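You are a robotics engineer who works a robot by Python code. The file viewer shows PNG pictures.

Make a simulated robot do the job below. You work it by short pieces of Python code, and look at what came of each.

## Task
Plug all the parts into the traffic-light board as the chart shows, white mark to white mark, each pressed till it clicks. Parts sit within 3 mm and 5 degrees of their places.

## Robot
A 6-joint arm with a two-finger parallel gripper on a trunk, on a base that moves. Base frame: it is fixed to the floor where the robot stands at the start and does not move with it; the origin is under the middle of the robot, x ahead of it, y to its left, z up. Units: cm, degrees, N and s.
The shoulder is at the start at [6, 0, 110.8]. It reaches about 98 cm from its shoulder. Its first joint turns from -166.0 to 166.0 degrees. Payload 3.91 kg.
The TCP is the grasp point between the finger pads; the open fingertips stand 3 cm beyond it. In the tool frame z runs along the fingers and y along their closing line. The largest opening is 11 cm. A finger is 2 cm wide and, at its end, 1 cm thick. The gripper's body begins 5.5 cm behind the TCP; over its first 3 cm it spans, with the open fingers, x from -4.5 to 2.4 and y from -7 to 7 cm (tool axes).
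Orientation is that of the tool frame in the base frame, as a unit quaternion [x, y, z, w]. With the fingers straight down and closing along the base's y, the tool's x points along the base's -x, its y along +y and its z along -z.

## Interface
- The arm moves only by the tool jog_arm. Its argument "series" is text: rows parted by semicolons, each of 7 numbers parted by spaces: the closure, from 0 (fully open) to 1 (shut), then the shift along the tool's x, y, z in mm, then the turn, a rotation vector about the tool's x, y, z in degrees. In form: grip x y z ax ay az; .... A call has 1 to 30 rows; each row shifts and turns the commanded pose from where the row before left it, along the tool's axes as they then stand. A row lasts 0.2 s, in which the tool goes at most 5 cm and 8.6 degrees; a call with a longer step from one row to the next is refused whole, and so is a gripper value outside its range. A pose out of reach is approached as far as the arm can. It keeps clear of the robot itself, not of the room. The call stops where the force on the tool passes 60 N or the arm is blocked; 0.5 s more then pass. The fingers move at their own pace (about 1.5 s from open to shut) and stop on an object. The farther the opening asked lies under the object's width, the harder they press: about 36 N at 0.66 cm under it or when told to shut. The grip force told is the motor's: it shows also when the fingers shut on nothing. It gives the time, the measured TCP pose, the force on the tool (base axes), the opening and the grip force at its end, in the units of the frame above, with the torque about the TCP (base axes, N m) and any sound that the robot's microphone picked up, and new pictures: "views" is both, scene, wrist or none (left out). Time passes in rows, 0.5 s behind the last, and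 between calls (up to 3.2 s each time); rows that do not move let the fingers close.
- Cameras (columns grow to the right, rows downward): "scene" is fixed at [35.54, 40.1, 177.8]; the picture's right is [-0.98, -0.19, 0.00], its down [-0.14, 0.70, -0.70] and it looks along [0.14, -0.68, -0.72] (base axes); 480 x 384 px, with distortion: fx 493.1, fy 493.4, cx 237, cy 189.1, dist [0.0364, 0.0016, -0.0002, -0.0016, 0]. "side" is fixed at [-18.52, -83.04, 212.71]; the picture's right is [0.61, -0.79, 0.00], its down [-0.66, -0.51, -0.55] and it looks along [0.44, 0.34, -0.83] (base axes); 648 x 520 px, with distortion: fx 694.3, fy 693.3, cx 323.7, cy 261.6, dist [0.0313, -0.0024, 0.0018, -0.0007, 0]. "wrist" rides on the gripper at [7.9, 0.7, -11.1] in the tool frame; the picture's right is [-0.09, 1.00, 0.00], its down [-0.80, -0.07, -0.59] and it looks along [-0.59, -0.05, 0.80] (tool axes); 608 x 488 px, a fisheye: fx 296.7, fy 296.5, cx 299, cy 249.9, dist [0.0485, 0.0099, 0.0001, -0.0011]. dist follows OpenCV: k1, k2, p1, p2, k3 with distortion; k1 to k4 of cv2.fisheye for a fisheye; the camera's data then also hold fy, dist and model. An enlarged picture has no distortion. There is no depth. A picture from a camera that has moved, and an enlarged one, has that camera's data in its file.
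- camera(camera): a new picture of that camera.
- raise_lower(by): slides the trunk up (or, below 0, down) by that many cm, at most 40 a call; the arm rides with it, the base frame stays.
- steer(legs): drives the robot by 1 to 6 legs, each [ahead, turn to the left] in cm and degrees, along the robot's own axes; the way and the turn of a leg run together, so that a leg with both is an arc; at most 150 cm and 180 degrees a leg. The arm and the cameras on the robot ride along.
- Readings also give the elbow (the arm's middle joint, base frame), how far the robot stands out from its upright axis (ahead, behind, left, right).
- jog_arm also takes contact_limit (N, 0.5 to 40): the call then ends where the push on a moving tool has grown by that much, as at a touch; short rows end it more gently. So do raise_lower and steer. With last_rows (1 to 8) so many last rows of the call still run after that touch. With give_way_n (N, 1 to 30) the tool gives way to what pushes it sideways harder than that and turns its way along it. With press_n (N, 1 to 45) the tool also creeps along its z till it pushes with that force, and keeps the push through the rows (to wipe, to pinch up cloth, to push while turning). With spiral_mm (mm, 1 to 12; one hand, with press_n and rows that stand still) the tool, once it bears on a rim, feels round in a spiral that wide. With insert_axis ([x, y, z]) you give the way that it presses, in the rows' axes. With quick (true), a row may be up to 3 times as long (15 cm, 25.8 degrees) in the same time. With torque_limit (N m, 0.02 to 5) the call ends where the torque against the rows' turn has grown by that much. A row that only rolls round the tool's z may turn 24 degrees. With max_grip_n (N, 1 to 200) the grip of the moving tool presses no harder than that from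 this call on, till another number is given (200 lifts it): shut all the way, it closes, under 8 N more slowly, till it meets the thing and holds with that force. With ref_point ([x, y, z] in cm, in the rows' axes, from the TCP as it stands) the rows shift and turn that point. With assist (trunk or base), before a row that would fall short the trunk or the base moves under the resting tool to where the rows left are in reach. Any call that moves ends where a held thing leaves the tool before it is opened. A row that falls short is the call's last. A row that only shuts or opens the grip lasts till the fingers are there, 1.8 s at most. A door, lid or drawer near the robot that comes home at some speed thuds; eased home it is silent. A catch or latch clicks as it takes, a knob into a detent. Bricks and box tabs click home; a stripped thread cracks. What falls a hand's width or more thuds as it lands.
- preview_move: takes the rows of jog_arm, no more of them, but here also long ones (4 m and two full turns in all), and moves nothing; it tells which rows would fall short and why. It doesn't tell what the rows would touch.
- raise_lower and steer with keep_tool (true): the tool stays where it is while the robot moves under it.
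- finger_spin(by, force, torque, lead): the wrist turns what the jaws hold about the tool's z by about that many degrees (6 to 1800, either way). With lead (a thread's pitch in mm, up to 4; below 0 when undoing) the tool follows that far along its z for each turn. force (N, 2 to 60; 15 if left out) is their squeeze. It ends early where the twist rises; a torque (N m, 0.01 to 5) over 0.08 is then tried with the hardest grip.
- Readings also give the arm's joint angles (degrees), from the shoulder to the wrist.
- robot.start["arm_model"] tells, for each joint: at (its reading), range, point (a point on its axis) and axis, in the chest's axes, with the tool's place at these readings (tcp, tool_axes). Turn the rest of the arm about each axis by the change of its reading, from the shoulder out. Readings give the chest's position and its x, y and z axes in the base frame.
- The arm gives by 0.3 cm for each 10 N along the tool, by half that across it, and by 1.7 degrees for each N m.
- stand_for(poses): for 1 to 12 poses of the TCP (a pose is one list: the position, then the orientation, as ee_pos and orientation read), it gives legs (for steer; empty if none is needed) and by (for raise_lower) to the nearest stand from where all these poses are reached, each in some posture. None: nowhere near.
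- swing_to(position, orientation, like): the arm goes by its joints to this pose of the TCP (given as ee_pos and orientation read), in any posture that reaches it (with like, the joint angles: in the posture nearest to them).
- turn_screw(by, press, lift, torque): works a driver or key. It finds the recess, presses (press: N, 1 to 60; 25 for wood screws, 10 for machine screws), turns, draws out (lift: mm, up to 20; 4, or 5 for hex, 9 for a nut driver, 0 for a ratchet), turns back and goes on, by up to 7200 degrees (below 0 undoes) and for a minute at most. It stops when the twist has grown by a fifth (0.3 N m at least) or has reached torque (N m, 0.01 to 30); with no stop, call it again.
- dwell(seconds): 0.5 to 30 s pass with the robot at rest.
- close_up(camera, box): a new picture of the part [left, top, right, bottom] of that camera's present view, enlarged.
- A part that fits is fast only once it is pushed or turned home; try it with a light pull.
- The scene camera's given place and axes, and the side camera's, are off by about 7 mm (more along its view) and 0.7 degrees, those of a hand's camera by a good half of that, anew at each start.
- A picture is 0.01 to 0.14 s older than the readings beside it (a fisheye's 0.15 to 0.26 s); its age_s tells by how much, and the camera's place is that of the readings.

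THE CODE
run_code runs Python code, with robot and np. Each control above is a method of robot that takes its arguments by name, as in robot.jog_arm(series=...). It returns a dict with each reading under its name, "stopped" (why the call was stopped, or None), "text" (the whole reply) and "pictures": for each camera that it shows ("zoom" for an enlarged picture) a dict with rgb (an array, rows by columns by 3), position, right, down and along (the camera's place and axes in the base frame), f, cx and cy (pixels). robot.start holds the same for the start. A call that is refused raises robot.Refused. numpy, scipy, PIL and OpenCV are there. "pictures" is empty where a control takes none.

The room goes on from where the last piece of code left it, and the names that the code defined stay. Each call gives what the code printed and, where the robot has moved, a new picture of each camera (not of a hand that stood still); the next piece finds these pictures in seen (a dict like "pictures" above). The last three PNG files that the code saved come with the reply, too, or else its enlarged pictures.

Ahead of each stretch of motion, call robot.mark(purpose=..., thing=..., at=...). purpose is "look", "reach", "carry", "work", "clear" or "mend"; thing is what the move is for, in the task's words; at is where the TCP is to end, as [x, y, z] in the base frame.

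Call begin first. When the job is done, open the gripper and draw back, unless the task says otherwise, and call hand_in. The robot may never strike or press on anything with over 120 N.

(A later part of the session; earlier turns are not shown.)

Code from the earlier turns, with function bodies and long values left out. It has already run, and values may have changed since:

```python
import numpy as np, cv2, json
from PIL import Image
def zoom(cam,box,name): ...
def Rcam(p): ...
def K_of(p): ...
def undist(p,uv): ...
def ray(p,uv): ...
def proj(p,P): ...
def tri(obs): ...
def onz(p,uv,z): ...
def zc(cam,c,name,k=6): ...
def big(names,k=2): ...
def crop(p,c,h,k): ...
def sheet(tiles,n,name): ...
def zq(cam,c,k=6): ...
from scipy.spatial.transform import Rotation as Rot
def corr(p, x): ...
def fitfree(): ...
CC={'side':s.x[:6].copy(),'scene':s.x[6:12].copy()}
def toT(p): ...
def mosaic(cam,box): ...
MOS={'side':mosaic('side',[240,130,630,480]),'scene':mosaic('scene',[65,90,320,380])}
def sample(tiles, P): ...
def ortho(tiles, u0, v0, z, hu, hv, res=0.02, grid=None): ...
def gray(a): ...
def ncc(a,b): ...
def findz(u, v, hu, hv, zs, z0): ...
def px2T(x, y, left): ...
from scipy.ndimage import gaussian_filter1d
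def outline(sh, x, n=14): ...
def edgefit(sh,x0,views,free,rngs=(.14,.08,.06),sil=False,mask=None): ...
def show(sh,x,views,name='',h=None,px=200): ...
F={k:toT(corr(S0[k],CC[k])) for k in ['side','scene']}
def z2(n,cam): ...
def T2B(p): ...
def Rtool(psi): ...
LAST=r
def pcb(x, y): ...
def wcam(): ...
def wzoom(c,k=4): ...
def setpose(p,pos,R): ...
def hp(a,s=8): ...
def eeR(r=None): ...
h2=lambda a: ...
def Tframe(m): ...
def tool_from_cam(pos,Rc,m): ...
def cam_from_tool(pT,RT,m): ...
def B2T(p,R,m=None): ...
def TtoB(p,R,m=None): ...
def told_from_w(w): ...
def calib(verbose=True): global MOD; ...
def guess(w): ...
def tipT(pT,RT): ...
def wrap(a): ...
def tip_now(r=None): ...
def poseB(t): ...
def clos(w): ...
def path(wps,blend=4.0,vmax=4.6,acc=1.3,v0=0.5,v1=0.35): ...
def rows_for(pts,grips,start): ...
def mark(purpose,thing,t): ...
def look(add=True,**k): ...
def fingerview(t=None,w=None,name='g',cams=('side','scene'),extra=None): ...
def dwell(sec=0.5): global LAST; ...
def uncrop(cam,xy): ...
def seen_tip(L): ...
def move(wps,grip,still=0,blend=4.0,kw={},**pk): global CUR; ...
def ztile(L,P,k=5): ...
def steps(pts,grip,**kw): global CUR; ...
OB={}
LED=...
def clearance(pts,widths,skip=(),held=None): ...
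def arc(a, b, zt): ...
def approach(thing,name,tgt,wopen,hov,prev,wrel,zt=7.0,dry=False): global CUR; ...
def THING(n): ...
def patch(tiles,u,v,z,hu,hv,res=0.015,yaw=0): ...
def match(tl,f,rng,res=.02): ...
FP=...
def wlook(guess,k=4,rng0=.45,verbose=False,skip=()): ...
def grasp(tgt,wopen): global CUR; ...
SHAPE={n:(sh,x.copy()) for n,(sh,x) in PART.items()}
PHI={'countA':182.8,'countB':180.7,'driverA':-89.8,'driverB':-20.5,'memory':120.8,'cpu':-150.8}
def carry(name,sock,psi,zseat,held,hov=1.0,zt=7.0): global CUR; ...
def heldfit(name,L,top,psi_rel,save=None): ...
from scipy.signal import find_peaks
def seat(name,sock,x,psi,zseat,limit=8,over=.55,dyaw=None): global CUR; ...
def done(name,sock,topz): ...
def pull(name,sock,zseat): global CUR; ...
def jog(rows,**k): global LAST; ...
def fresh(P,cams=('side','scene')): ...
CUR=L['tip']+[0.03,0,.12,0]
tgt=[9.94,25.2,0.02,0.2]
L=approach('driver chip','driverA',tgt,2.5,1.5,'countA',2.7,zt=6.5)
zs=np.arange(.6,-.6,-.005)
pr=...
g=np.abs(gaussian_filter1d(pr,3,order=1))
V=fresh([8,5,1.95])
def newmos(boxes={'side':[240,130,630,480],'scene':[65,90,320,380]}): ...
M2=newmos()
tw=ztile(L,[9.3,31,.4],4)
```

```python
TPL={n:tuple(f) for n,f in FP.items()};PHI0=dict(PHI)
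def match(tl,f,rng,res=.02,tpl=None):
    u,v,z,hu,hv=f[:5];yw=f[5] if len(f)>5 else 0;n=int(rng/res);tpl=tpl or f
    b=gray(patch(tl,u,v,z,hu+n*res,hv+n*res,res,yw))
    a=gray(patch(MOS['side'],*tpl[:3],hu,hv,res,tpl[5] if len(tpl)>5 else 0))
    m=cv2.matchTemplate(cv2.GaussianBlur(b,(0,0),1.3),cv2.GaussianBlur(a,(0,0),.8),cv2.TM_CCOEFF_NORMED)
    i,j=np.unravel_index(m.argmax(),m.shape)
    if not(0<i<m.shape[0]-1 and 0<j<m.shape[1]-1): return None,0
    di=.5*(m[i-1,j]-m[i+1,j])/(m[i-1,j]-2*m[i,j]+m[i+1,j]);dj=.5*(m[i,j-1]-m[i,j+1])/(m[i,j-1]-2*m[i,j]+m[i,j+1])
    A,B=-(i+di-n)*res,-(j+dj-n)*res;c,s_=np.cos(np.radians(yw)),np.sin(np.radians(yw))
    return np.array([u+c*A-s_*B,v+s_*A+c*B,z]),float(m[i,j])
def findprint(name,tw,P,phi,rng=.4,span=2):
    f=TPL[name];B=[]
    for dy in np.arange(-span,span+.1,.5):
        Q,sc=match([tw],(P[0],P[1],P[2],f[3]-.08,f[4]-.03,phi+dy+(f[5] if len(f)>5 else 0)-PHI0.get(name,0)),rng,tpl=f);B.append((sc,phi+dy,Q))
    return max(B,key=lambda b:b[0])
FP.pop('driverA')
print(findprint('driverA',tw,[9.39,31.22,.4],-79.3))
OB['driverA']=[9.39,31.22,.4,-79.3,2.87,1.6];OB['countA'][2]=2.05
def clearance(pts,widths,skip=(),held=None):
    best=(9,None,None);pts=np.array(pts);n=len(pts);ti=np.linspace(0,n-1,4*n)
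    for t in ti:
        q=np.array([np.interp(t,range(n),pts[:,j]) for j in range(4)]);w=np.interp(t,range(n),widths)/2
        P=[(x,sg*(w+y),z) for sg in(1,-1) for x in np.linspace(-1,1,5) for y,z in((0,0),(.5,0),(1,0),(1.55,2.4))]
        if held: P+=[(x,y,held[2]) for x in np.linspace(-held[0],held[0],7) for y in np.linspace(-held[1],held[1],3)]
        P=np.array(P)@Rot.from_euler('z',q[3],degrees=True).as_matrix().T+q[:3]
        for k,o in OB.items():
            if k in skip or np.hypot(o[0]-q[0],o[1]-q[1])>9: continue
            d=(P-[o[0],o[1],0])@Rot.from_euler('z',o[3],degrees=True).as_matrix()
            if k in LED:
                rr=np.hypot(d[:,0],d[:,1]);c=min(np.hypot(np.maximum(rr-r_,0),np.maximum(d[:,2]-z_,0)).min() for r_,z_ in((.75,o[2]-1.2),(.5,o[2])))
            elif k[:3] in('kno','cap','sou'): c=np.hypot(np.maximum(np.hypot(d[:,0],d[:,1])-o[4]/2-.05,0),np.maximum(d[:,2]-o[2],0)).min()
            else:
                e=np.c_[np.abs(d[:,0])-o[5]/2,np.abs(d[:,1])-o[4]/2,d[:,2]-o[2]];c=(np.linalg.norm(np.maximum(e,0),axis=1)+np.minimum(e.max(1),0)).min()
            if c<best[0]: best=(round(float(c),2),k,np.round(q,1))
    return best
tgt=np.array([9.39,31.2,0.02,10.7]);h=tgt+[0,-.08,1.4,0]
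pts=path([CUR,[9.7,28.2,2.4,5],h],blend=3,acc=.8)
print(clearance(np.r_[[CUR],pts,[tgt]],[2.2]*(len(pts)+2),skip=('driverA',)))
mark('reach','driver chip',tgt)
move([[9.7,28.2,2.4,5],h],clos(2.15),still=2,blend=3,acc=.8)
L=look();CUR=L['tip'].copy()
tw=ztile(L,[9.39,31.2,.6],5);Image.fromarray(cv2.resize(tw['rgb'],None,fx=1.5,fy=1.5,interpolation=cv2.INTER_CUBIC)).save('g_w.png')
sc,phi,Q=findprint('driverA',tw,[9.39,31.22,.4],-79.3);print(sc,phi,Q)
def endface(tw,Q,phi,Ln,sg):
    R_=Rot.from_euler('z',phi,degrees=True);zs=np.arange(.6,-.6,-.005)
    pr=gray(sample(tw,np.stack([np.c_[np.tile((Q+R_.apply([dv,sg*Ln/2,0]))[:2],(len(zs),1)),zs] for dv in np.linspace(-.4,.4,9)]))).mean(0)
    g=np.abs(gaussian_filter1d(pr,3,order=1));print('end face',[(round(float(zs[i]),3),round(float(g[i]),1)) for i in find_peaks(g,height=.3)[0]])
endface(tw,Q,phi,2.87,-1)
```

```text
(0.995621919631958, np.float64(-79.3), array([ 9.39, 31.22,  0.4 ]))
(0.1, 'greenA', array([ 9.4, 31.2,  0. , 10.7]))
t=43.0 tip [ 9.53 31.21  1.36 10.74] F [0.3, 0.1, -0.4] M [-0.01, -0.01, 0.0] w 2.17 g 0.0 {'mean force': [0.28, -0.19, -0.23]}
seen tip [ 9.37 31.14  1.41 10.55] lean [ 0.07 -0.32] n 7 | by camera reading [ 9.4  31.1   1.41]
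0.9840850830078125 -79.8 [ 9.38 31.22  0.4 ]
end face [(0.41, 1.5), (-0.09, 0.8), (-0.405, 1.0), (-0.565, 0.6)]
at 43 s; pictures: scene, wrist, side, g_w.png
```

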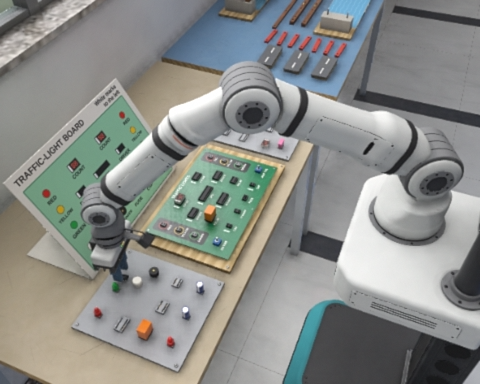

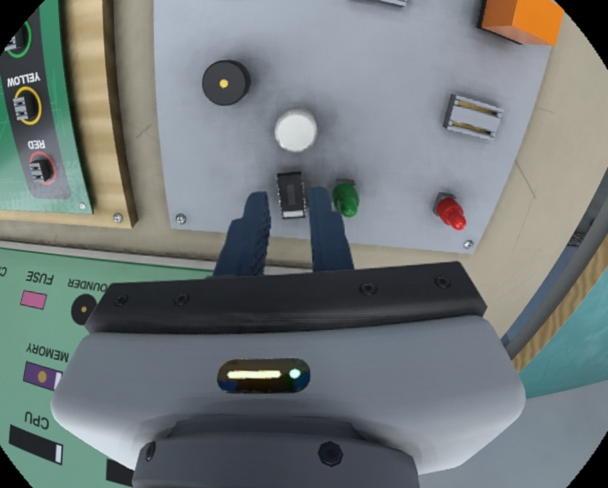

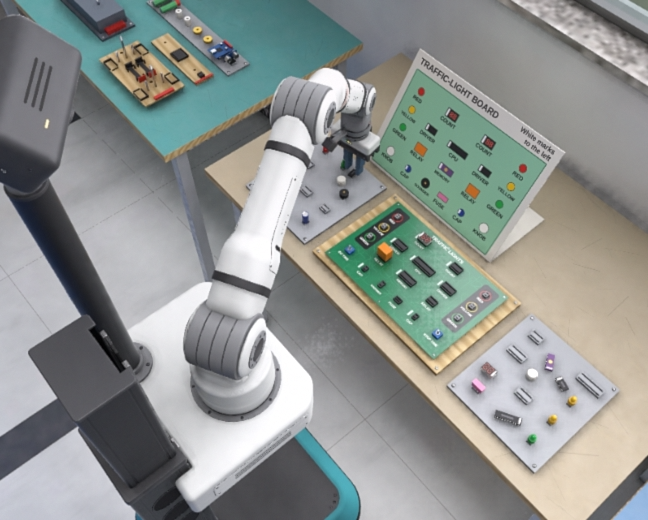

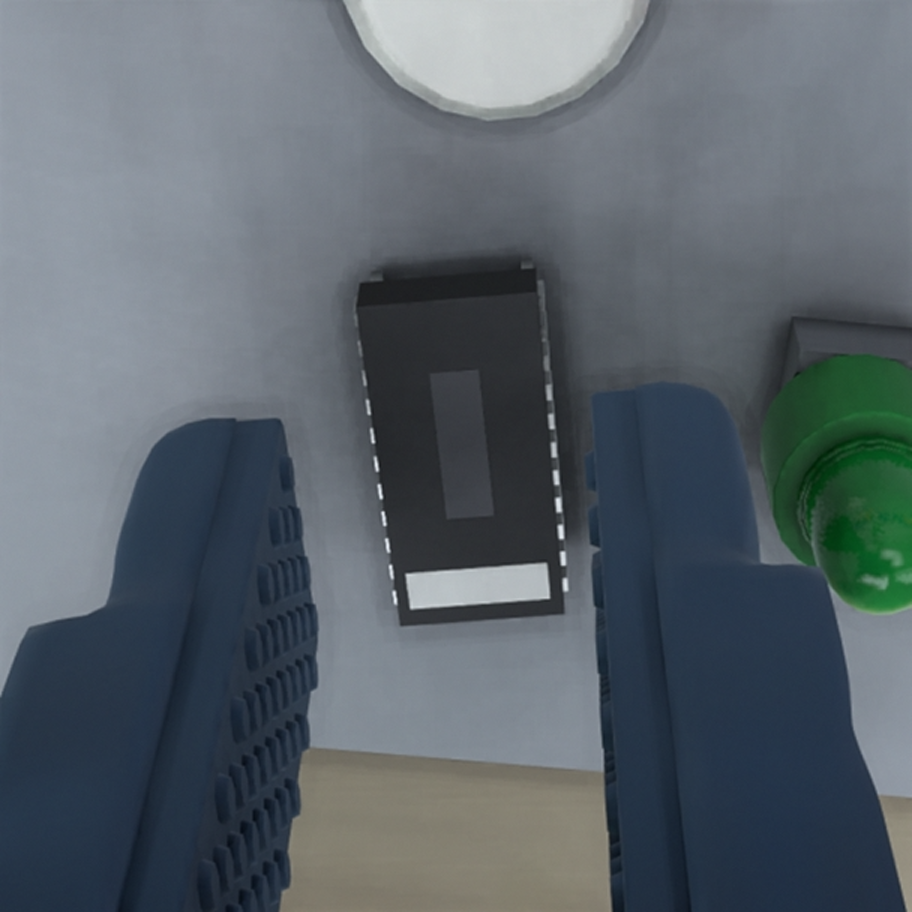

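```python
def heldfit(name,L,top,psi_rel,save=None):
    t=L['tip'];sh,x0=SHAPE[name];P=np.array([t[0],t[1],t[2]+top]);tw=ztile(L,P,4)
    RT=Rot.from_euler('z',t[3],degrees=True).as_matrix();ax=RT[:,0]
    x=np.array(x0,float);x[:3]=P
    if sh=='r': x[3]=t[3]+psi_rel
    if name in TPL:
        sc,ph,Q=findprint(name,tw,P,t[3]+psi_rel,.3,1.5 if sh=='r' else 0);x[:3]=Q;how='print ncc %.2f dyaw %.1f'%(sc,ph-t[3]-psi_rel);assert sc>.8
    else:
        x,e=edgefit(sh,x,[tw],[0,1,3] if sh=='r' else [0,1],rngs=(.18,.08,.05),mask=lambda ti,P_,N:np.where(np.abs(N@ax)>.6,1,.3));how='outline %.3f'%e
    d=(x[:3]-P)@RT;print('held at',x,'off the pads by',d[:2],how)
    if save:
        a=cv2.resize(tw['rgb'],None,fx=1.25,fy=1.25,interpolation=cv2.INTER_CUBIC)
        for q in proj(tw,outline(sh,x,6)[0]): cv2.circle(a,(int(round(q[0]*1.25+.12)),int(round(q[1]*1.25+.12))),1,(0,255,255),-1)
        Image.fromarray(a).save(save+'.png')
    return x,d
grasp([9.39,31.15,0.03,10.5],2.15)
Lg=look(add=False);top=.4-Lg['tip'][2];print('top',top)
x,d=heldfit('driverA',Lg,top,-90,save='g0')
```

```text
t=44.6 tip [ 9.4  31.17  0.14 10.74] F [0.5, 0.4, 0.2] M [-0.01, 0.01, 0.03] w 1.3 g 36.2 {'mean force': [0.38, 0.12, -0.02]}
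seen tip [ 9.4  31.14 -0.02 10.71] lean [ 0.17 -0.19] n 7 | by camera reading [ 9.4  31.12 -0.01]
top 0.41880127062956707
held at [  9.41  31.1    0.4  -79.29   2.87   1.41] off the pads by [ 0.   -0.04] print ncc 0.96 dyaw -1.0
at 45 s; pictures: scene, wrist, side, g0.png
```

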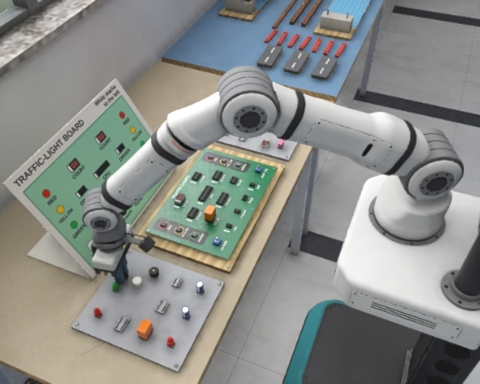

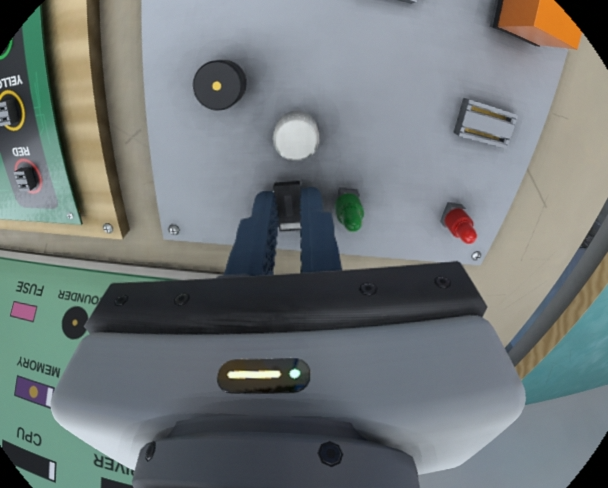

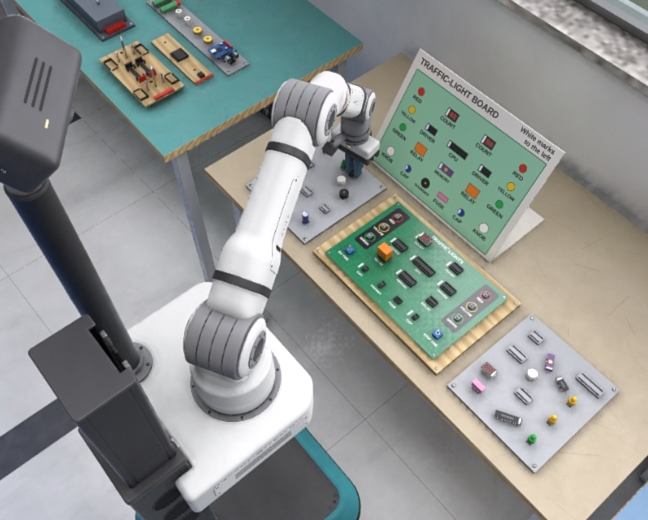

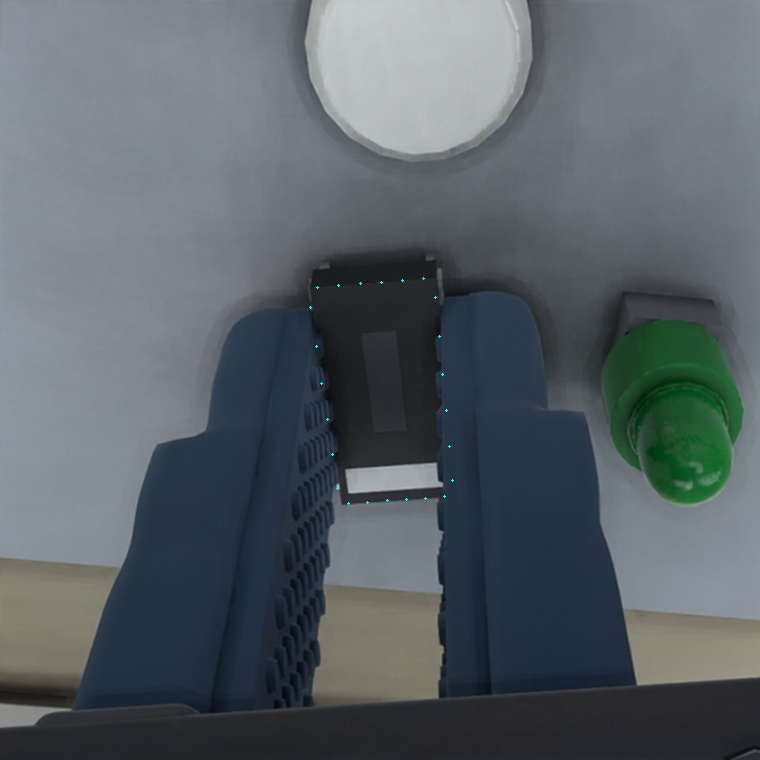

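```python
def centre(L,d,dy=-0.015):
    t=L['tip'];return t[:3]+Rot.from_euler('z',t[3],degrees=True).apply([d[0],dy,0])
CUR=Lg['tip'].copy();zseat=Lg['tip'][2]+1.34
L=carry('driverA','driverL',90,zseat,(1.45,.75,-.6),hov=1.0,zt=6.0)
x,d=heldfit('driverA',L,top,-90,save='g0')
h=seat('driverA','driverL',centre(L,d),90,zseat)
if h:
    ok,L=pull('driverA','driverL',zseat)
fv=fingerview(L['tip'])
```

```text
clearance (0.6, 'greenA', array([ 9.4, 31.1, -0. , 10.7])) rows 15
t=48.1 tip [ 2.95  7.65  2.32 90.12] F [0.3, 0.0, -0.2] M [0.0, 0.0, -0.01] w 1.3 g 35.9 {'mean force': [0.09, -0.38, -0.47]}
seen tip [ 2.81  7.6   2.43 90.08] lean [-0.09 -0.18] n 8 | by camera reading [2.86 7.48 2.27]
miss [-0.01  0.01  0.1   0.08]
held at [2.85 7.6  2.84 0.08 2.87 1.41] off the pads by [ 0.   -0.04] print ncc 0.96 dyaw 0.0
t=50.3 tip [ 2.82  7.61  1.37 90.12] F [0.6, -1.1, 1.9] M [0.04, -0.07, 0.01] w 1.3 g 36.1 {'stopped': 'stopped in row 9: the force on the tool ', 'heard': 'snap'}
t=51.0 tip [ 2.83  7.62  1.37 90.12] F [-1.1, -4.2, -4.3] M [-0.03, -0.03, -0.01] w 1.3 g 36.0 {'mean force': [-2.05, -3.57, -4.03]}
seen tip [ 2.79  7.57  1.29 89.97] lean [-0.07 -0.26] n 8 | by camera reading [2.8  7.53 1.28]
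HOLDS tip z 1.29 for 1.32
at 51 s; pictures: scene, wrist, side, g0.png, g.png
```

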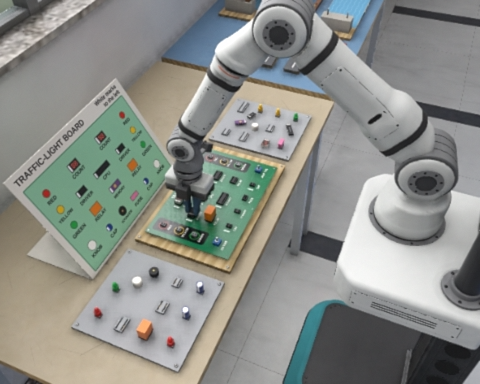

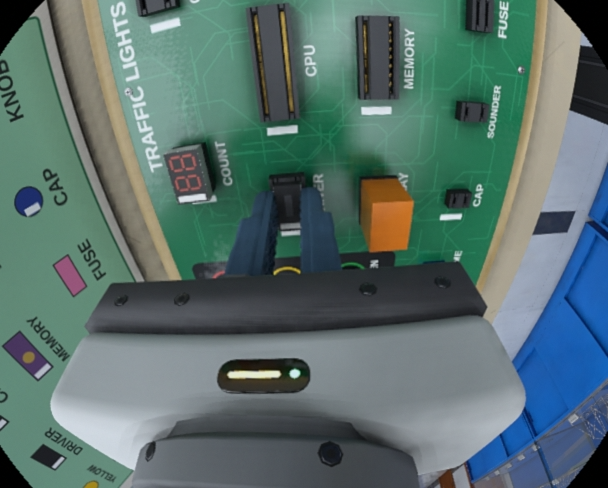

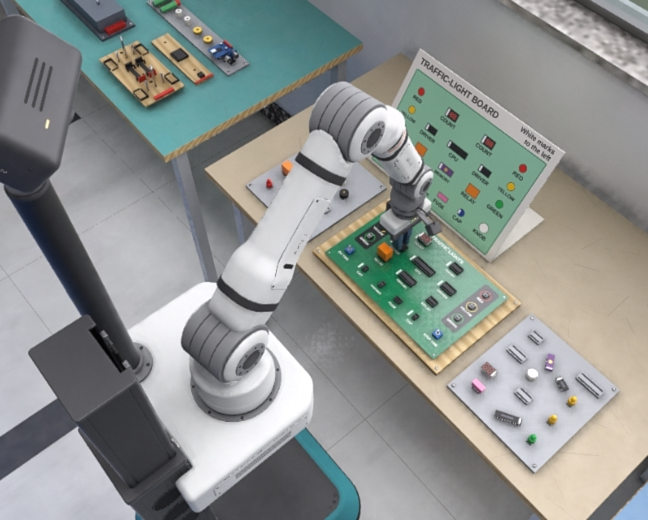

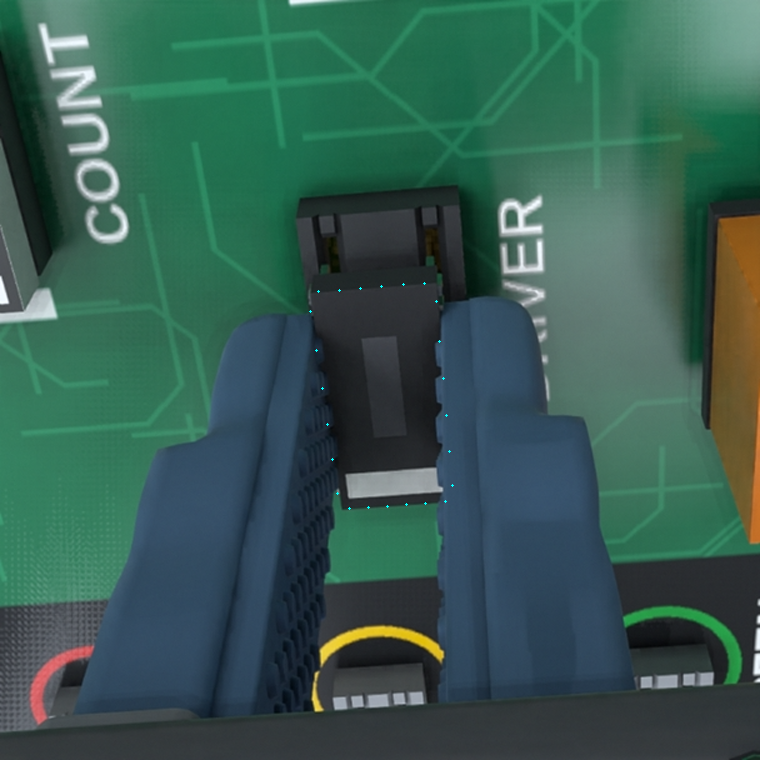

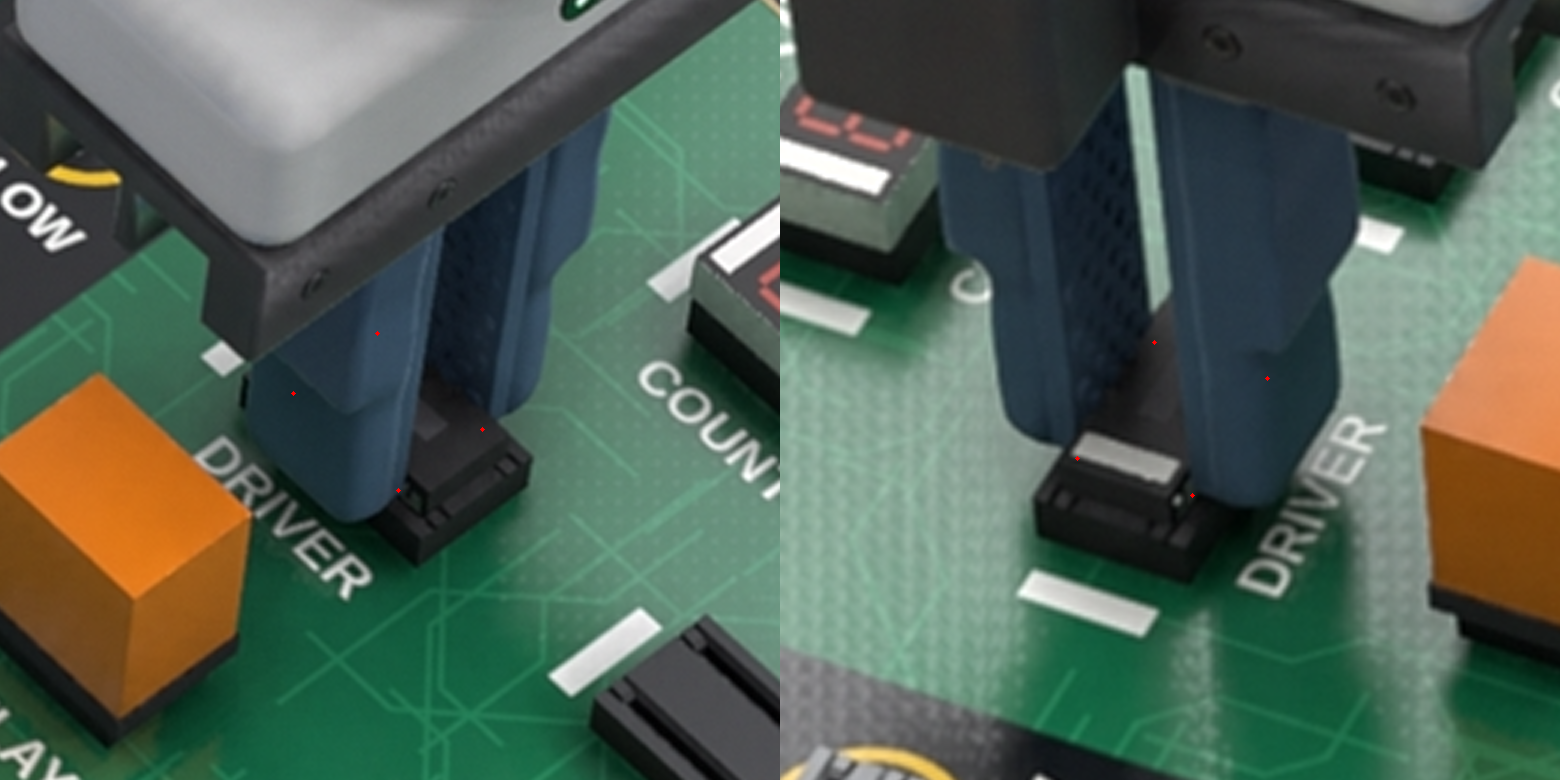

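```python
done('driverA','driverL',1.75);calib(False)
def chip_pick(name,psi,wopen,prev,wrel,ztip,zt=6.0,hov=1.5):
    global CUR,Lg,top,L
    f=FP[name];tgt=np.array([f[0],f[1],ztip,psi])
    L=approach(THING(name),name,tgt,wopen,hov,prev,wrel,zt=zt)
    tw=ztile(L,f[:3],5);Image.fromarray(tw['rgb']).save('g_w.png')
    sc,phi,Q=findprint(name,tw,f[:3],PHI[name]);print('part',round(sc,2),phi,Q)
    if sc<.9 or np.linalg.norm(Q[:2]-f[:2])>.15: print('NOT WHERE EXPECTED');return False
    grasp([Q[0],Q[1],ztip,psi],wopen)
    Lg=look(add=False,skip=(name,));zt_=Lg['tip'][2] if len(Lg['C'])>=4 else (Lg['tip'][2]+ztip-.04)/2;top=f[2]-zt_;print('top',top)
    CUR=Lg['tip'].copy();CUR[2]=zt_
    return abs(LAST['gripper_width']-(SHAPE[name][1][5]-.09))<.12
def chip_place(name,sock,psi,psi_pick,zt=6.0):
    global CUR,L
    zseat=CUR[2]+1.33;Ln=SHAPE[name][1][4];rel=PHI[name]-psi_pick;assert abs(wrap(psi+rel))<.5
    L=carry(name,sock,psi,zseat,(Ln/2,SHAPE[name][1][5]/2+.05,-.62-CUR[2]),hov=1.0,zt=zt)
    x,d=heldfit(name,L,top,rel,save='g0');assert np.abs(d[:2]).max()<.25
    h=seat(name,sock,centre(L,d),psi,zseat);ok=False
    if h: ok,L=pull(name,sock,zseat)
    fingerview(L['tip'] if h else None)
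    if ok: done(name,sock,FP[name][2]+1.35)
    return ok
if chip_pick('driverB',69.5,2.3,'driverA',2.3,.04): print(chip_place('driverB','driverR',90,69.5))
```

```text
clearance (1.26, 'relayB', array([ 2.8,  7.6,  2. , 90. ])) rows 15
t=52.0 tip [ 2.78  7.64  1.38 90.06] F [-0.5, 1.0, 0.2] M [0.04, 0.0, -0.03] w 2.32 g 0.0 {'mean force': [0.0, -0.37, 0.67]}
t=55.5 tip [  4.66 -37.6    1.66  69.63] F [0.2, -0.3, 0.6] M [0.0, 0.0, -0.02] w 2.32 g 0.1 {'mean force': [-0.09, -0.62, -0.74]}
seen tip [  4.76 -37.65   1.52  69.61] lean [-0.1   0.04] n 5 | by camera reading [  4.62 -37.69   1.65]
miss [0.14 0.05 0.02 0.11]
part 0.99 -20.5 [  4.63 -37.7    0.4 ]
t=57.1 tip [  4.58 -37.71   0.29  69.63] F [-0.2, -0.7, 0.7] M [-0.01, 0.03, 0.02] w 1.3 g 36.3 {'mean force': [0.04, -0.18, -0.16]}
[('TR_d', 0.98, 0.003), ('hB2', 0.99, 0.006), ('hB4', 0.93, 0.016), ('cpu', 1.0, 0.01)]
seen tip [  4.57 -37.71   0.04  69.62] lean [-0.15  0.04] n 4 | by camera reading [  4.48 -37.84   0.21]
top 0.3597822055380392
clearance (1.71, 'memory', array([  4.6, -37.7,   0. ,  69.6])) rows 12
t=60.0 tip [ 2.84 -7.44  2.53 89.64] F [0.6, -0.9, 0.3] M [0.0, 0.0, 0.0] w 1.3 g 36.5 {'mean force': [0.17, -0.2, -0.12]}
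seen tip [ 2.85 -7.55  2.53 89.62] lean [-0.13 -0.18] n 10 | by camera reading [ 2.86 -7.61  2.64]
miss [ 0.03  0.04  0.16 -0.38]
held at [ 2.87 -7.54  2.89 -0.38  2.87  1.41] off the pads by [ 0.01 -0.02] print ncc 0.96 dyaw -0.5
t=62.3 tip [ 2.82 -7.58  1.35 90.22] F [0.0, 0.7, 1.0] M [0.02, 0.01, 0.0] w 1.3 g 36.4 {'stopped': 'stopped in row 9: the force on the tool ', 'heard': 'snap'}
t=63.0 tip [ 2.82 -7.58  1.35 90.22] F [-1.0, 0.2, -6.4] M [0.01, -0.04, -0.02] w 1.3 g 36.2 {'mean force': [-0.66, 0.4, -3.69]}
seen tip [ 2.78 -7.58  1.36 90.08] lean [-0.19 -0.12] n 10 | by camera reading [ 2.71 -7.65  1.34]
HOLDS tip z 1.36 for 1.37
True
at 63 s; pictures: scene, wrist, side, g_w.png, g0.png, g.png
```

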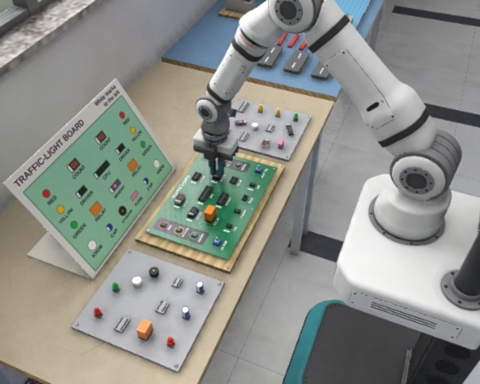

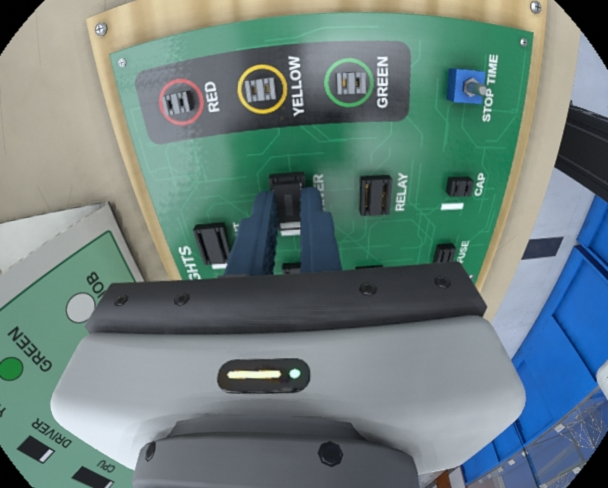

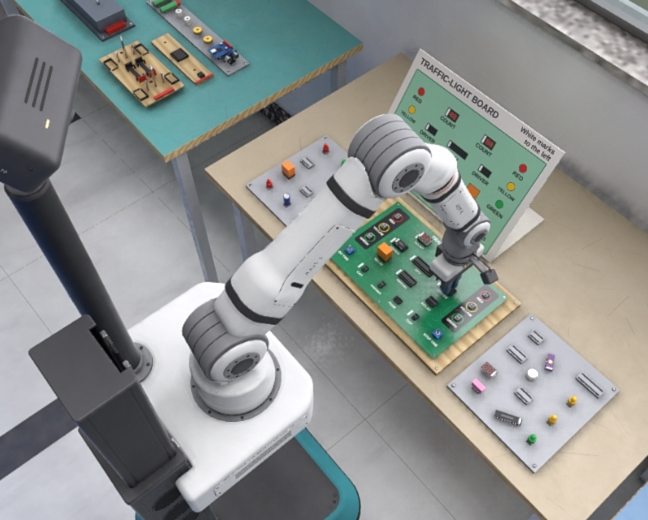

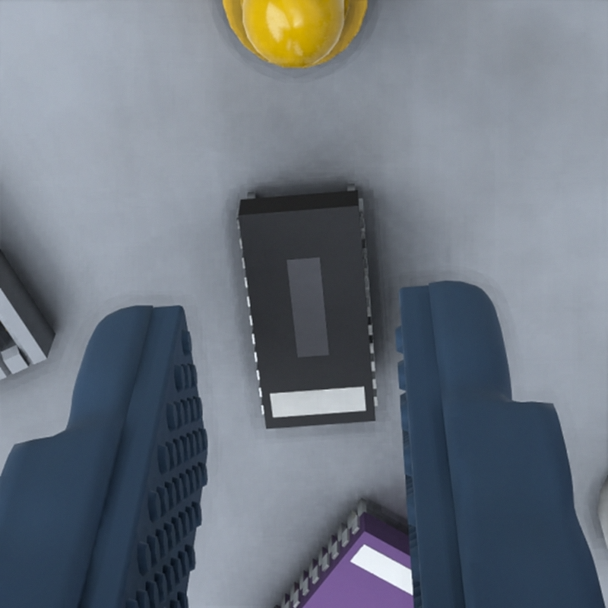

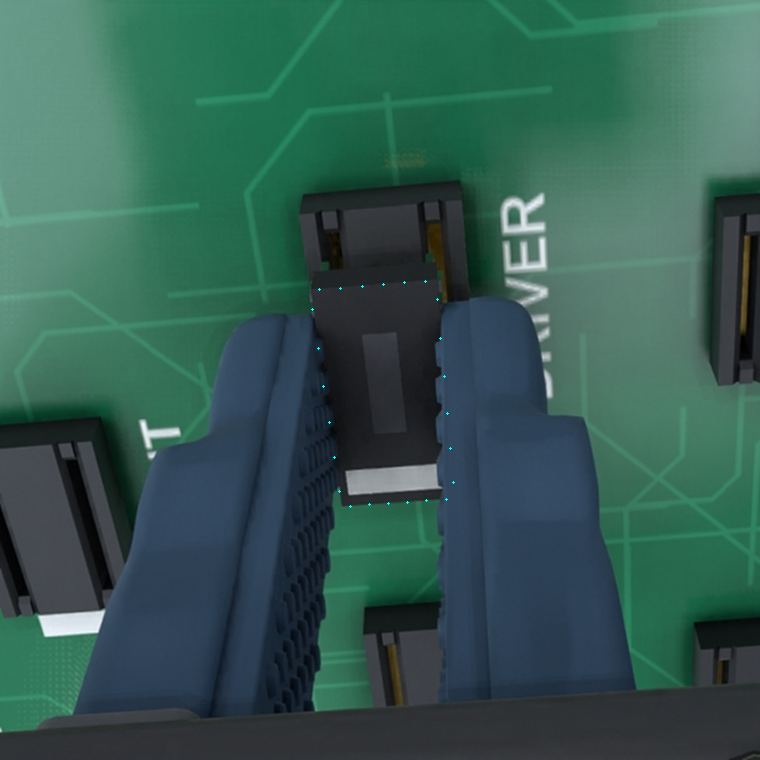

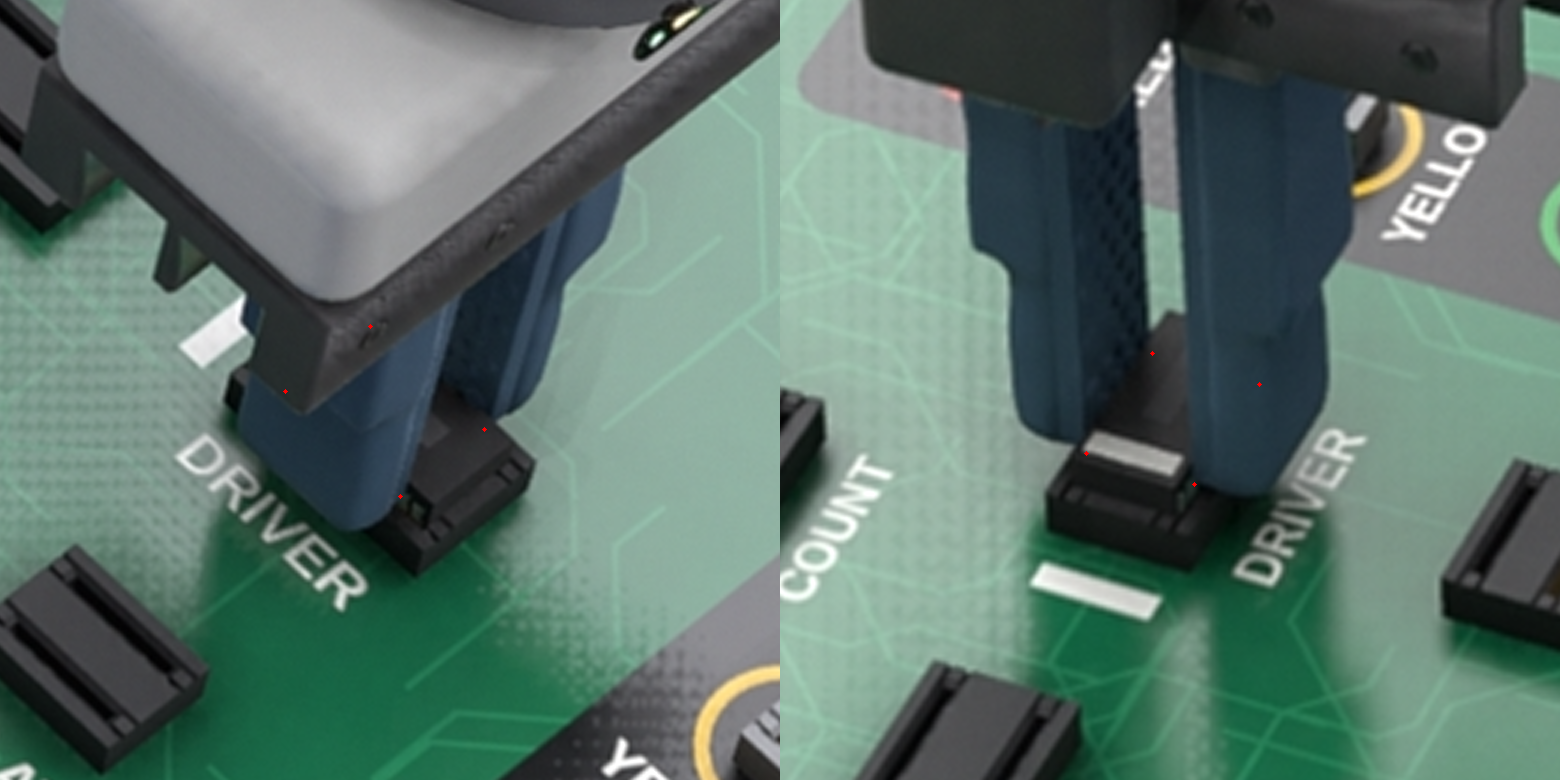

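```python
if chip_pick('countB',90.7,2.8,'driverB',2.3,.12,zt=5.5,hov=1.8): print(chip_place('countB','countR',-90,90.7,zt=6.0))
```

```text
clearance (1.31, 'fuse', array([ -4.4, -26.3,   0.1,  90.7])) rows 10
t=64.2 tip [ 2.85 -7.58  1.32 90.22] F [0.1, 0.1, -0.3] M [-0.01, -0.01, -0.02] w 2.31 g 0.1 {'mean force': [-0.22, -0.12, 0.32]}
t=66.7 tip [ -4.39 -26.43   1.78  90.47] F [-0.7, -0.5, 0.9] M [0.02, 0.01, 0.0] w 2.79 g 0.1 {'mean force': [0.24, 0.02, -0.18]}
seen tip [ -4.4  -26.37   1.75  90.61] lean [-0.15  0.  ] n 6 | by camera reading [ -4.49 -26.42   1.82]
miss [ 0.05 -0.04 -0.05 -0.09]
part 0.98 180.7 [ -4.45 -26.33   0.7 ]
t=68.5 tip [ -4.33 -26.32   0.16  90.47] F [0.2, -0.7, -0.2] M [0.02, 0.04, 0.01] w 1.77 g 35.9 {'mean force': [-0.09, -0.05, -0.07]}
seen tip [ -4.35 -26.32   0.11  90.56] lean [-0.23 -0.  ] n 5 | by camera reading [ -4.38 -26.41   0.23]
top 0.5940419933709074
clearance (1.8, 'fuse', array([ -4.3, -26.3,   0.1,  90.6])) rows 27
t=74.4 tip [  7.85  -4.91   2.41 -89.78] F [-0.3, -0.1, -0.6] M [0.0, 0.0, 0.0] w 1.77 g 36.0 {'mean force': [0.15, 0.21, -0.19]}
seen tip [  7.87  -4.96   2.53 -89.8 ] lean [-0.08 -0.07] n 10 | by camera reading [ 7.78 -4.94  2.42]
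miss [-0.13  0.04  0.1   0.2 ]
held at [ 7.86 -4.99  3.13  0.2   2.97  1.86] off the pads by [ 0.03 -0.01] print ncc 0.95 dyaw 0.5
t=76.7 tip [  8.06  -4.89   1.64 -89.78] F [-1.7, 0.2, 0.4] M [0.01, -0.05, 0.01] w 1.77 g 36.3 {'stopped': 'stopped in row 8: the force on the tool ', 'heard': 'snap'}
t=77.4 tip [  8.06  -4.89   1.64 -89.78] F [-1.8, 0.2, -5.2] M [0.01, -0.12, 0.01] w 1.77 g 35.6 {'mean force': [-1.03, 0.3, -4.6]}
seen tip [  7.99  -4.97   1.41 -89.74] lean [ 0.07 -0.09] n 10 | by camera reading [ 7.84 -5.    1.43]
HOLDS tip z 1.41 for 1.44
True
at 77 s; pictures: scene, wrist, side, g_w.png, g0.png, g.png
```

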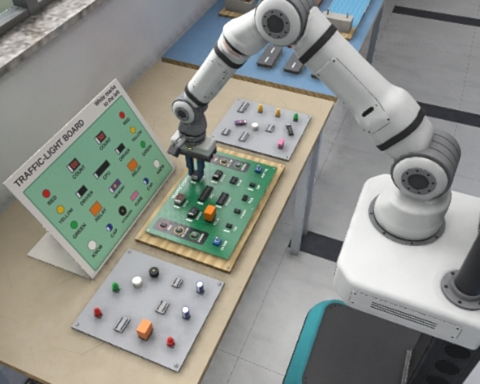

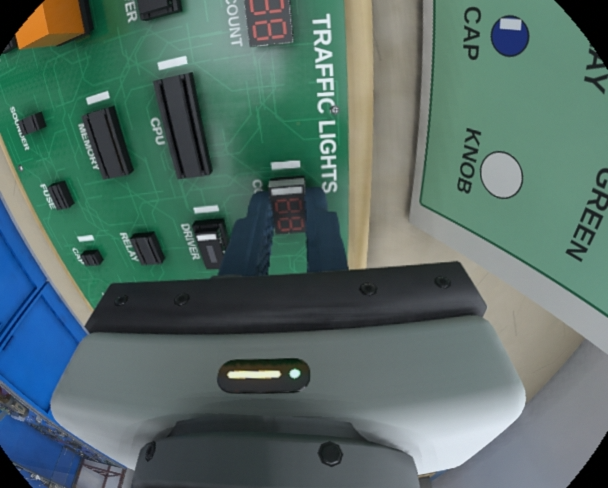

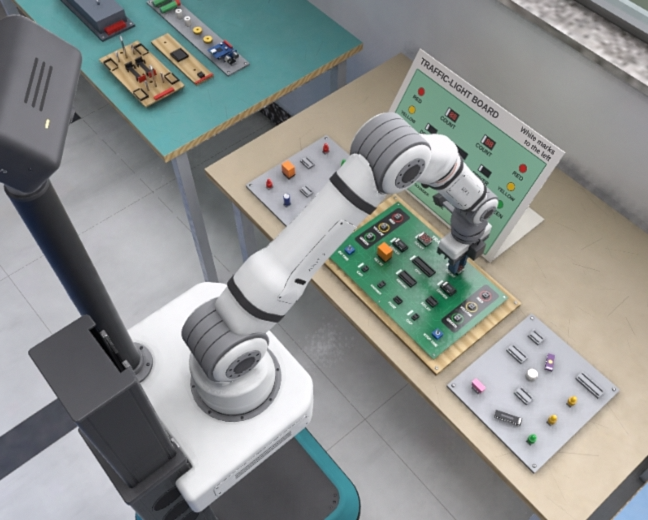

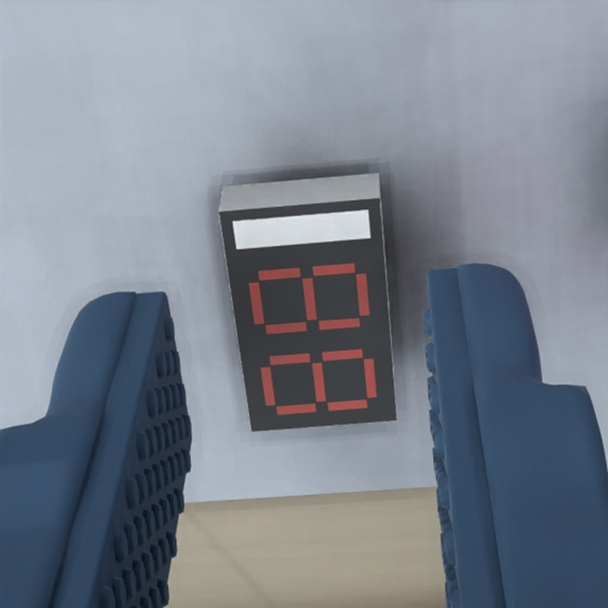

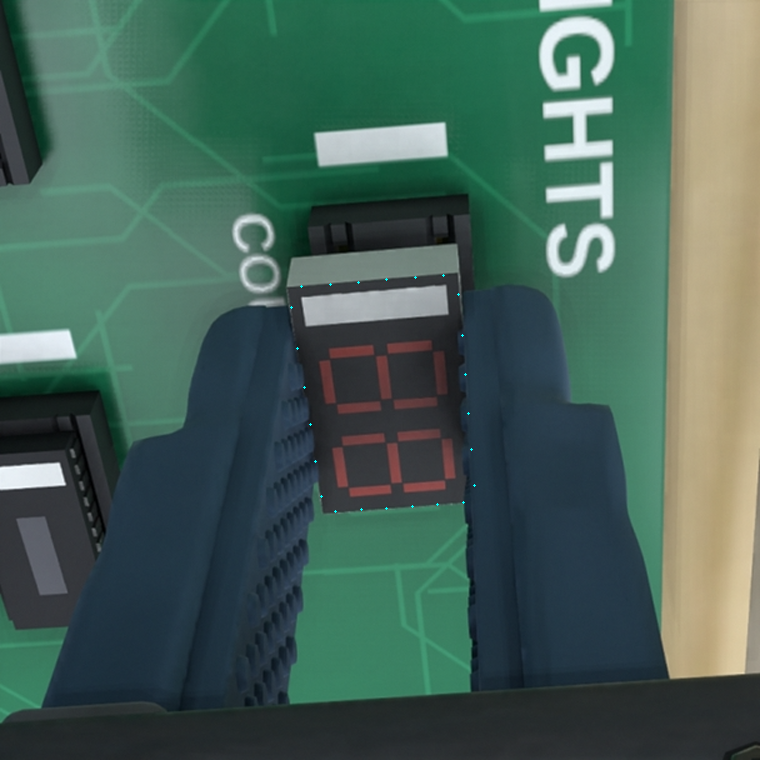

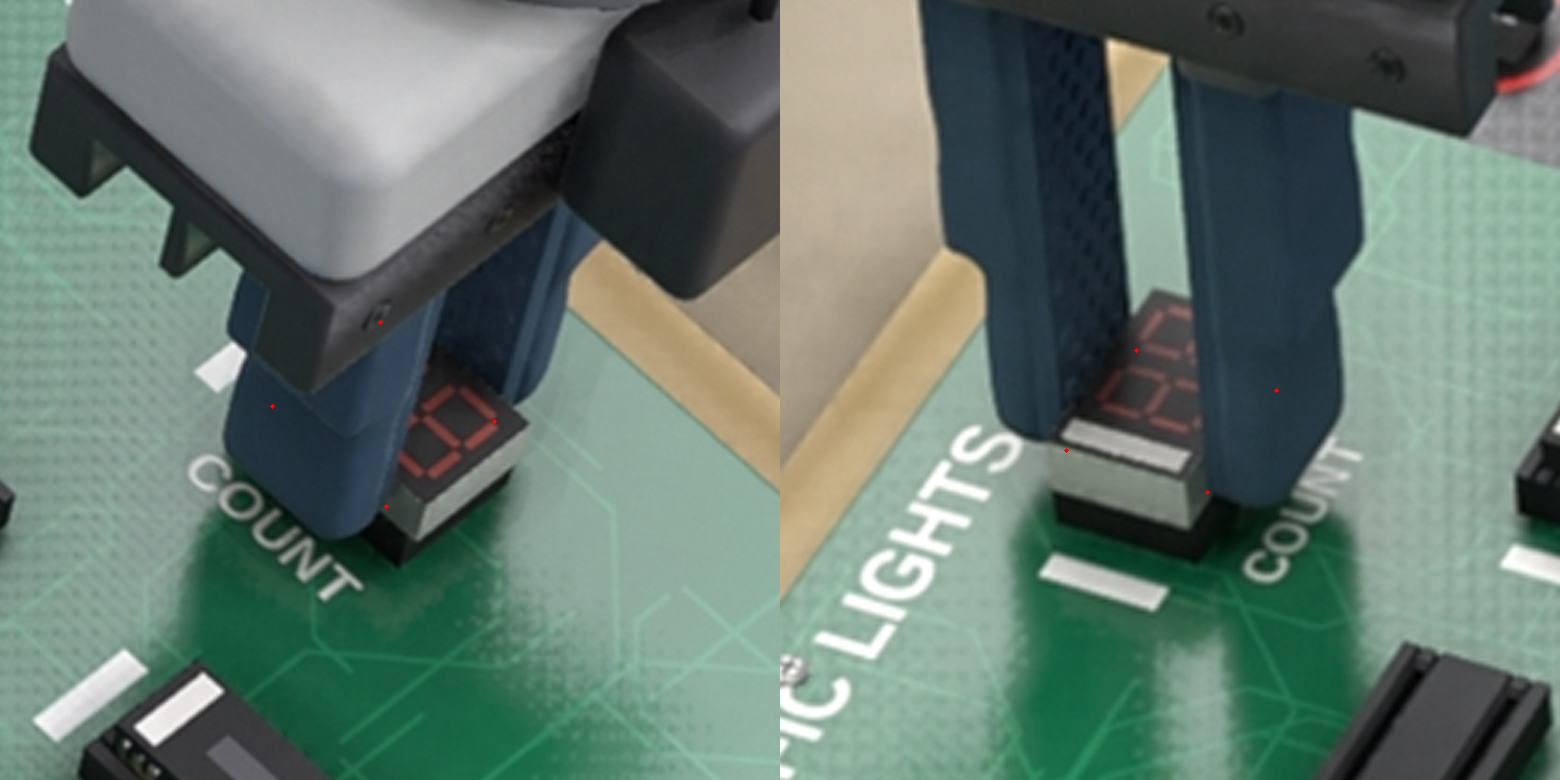

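```python
if chip_pick('cpu',-60.8,2.3,'countB',2.7,.04,zt=5.5): print(chip_place('cpu','cpu',90,-60.8,zt=6.0))
```

```text
clearance (1.88, 's_driverR', array([  8. ,  -5. ,   1.6, -89.7])) rows 13
t=79.0 tip [  8.1   -4.89   1.62 -89.78] F [0.7, 0.4, 0.0] M [0.01, 0.0, 0.0] w 2.68 g 0.1 {'mean force': [-0.79, 0.05, -0.05]}
t=82.1 tip [ -9.24 -35.41   1.49 -61.34] F [-0.7, 0.1, -0.2] M [0.03, 0.01, -0.01] w 2.28 g 0.1 {'mean force': [0.27, -0.46, 0.08]}
seen tip [ -9.15 -35.44   1.47 -61.35] lean [-0.1   0.03] n 5 | by camera reading [ -9.26 -35.54   1.57]
miss [-0.11  0.08 -0.03 -0.55]
part 0.97 -150.8 [ -9.04 -35.51   0.4 ]
t=83.9 tip [ -9.05 -35.43   0.24 -60.86] F [0.3, 0.7, -0.1] M [-0.05, 0.0, 0.01] w 1.3 g 35.8 {'mean force': [0.22, 0.09, -0.01]}
[('hB1', 0.96, 0.011), ('hB3', 0.98, 0.009), ('hB4', 0.98, 0.008), ('memory', 0.98, 0.002)]
seen tip [ -9.01 -35.51   0.02 -60.86] lean [-0.16  0.05] n 4 | by camera reading [ -9.12 -35.57   0.2 ]
top 0.3789398644305658
clearance (2.56, 'greenB', array([ -9. , -35.5,   0. , -60.9])) rows 24
t=89.2 tip [ 2.64  0.28  2.4  90.22] F [0.6, 0.1, 0.4] M [0.01, -0.01, -0.02] w 1.3 g 36.3 {'mean force': [0.05, -0.18, -0.1]}
seen tip [ 2.53  0.18  2.38 90.32] lean [-0.08 -0.27] n 9 | by camera reading [ 2.61 -0.08  2.31]
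miss [-0.29  0.18  0.03  0.32]
held at [2.58 0.16 2.76 0.32 5.16 1.41] off the pads by [-0.03 -0.05] print ncc 0.89 dyaw -0.5
t=91.4 tip [ 2.77  0.05  1.41 89.73] F [-0.6, 3.5, 1.5] M [0.06, -0.02, 0.03] w 1.3 g 35.9 {'stopped': 'stopped in row 8: the force on the tool ', 'heard': 'snap'}
t=92.1 tip [ 2.77  0.05  1.41 89.73] F [-0.3, 3.6, -3.4] M [0.08, -0.03, 0.0] w 1.3 g 36.1 {'mean force': [0.03, 3.25, -4.33]}
seen tip [ 2.79  0.03  1.33 89.8 ] lean [-0.07 -0.19] n 9 | by camera reading [ 2.69 -0.03  1.44]
HOLDS tip z 1.33 for 1.35
True
at 92 s; pictures: scene, wrist, side, g_w.png, g0.png, g.png
```

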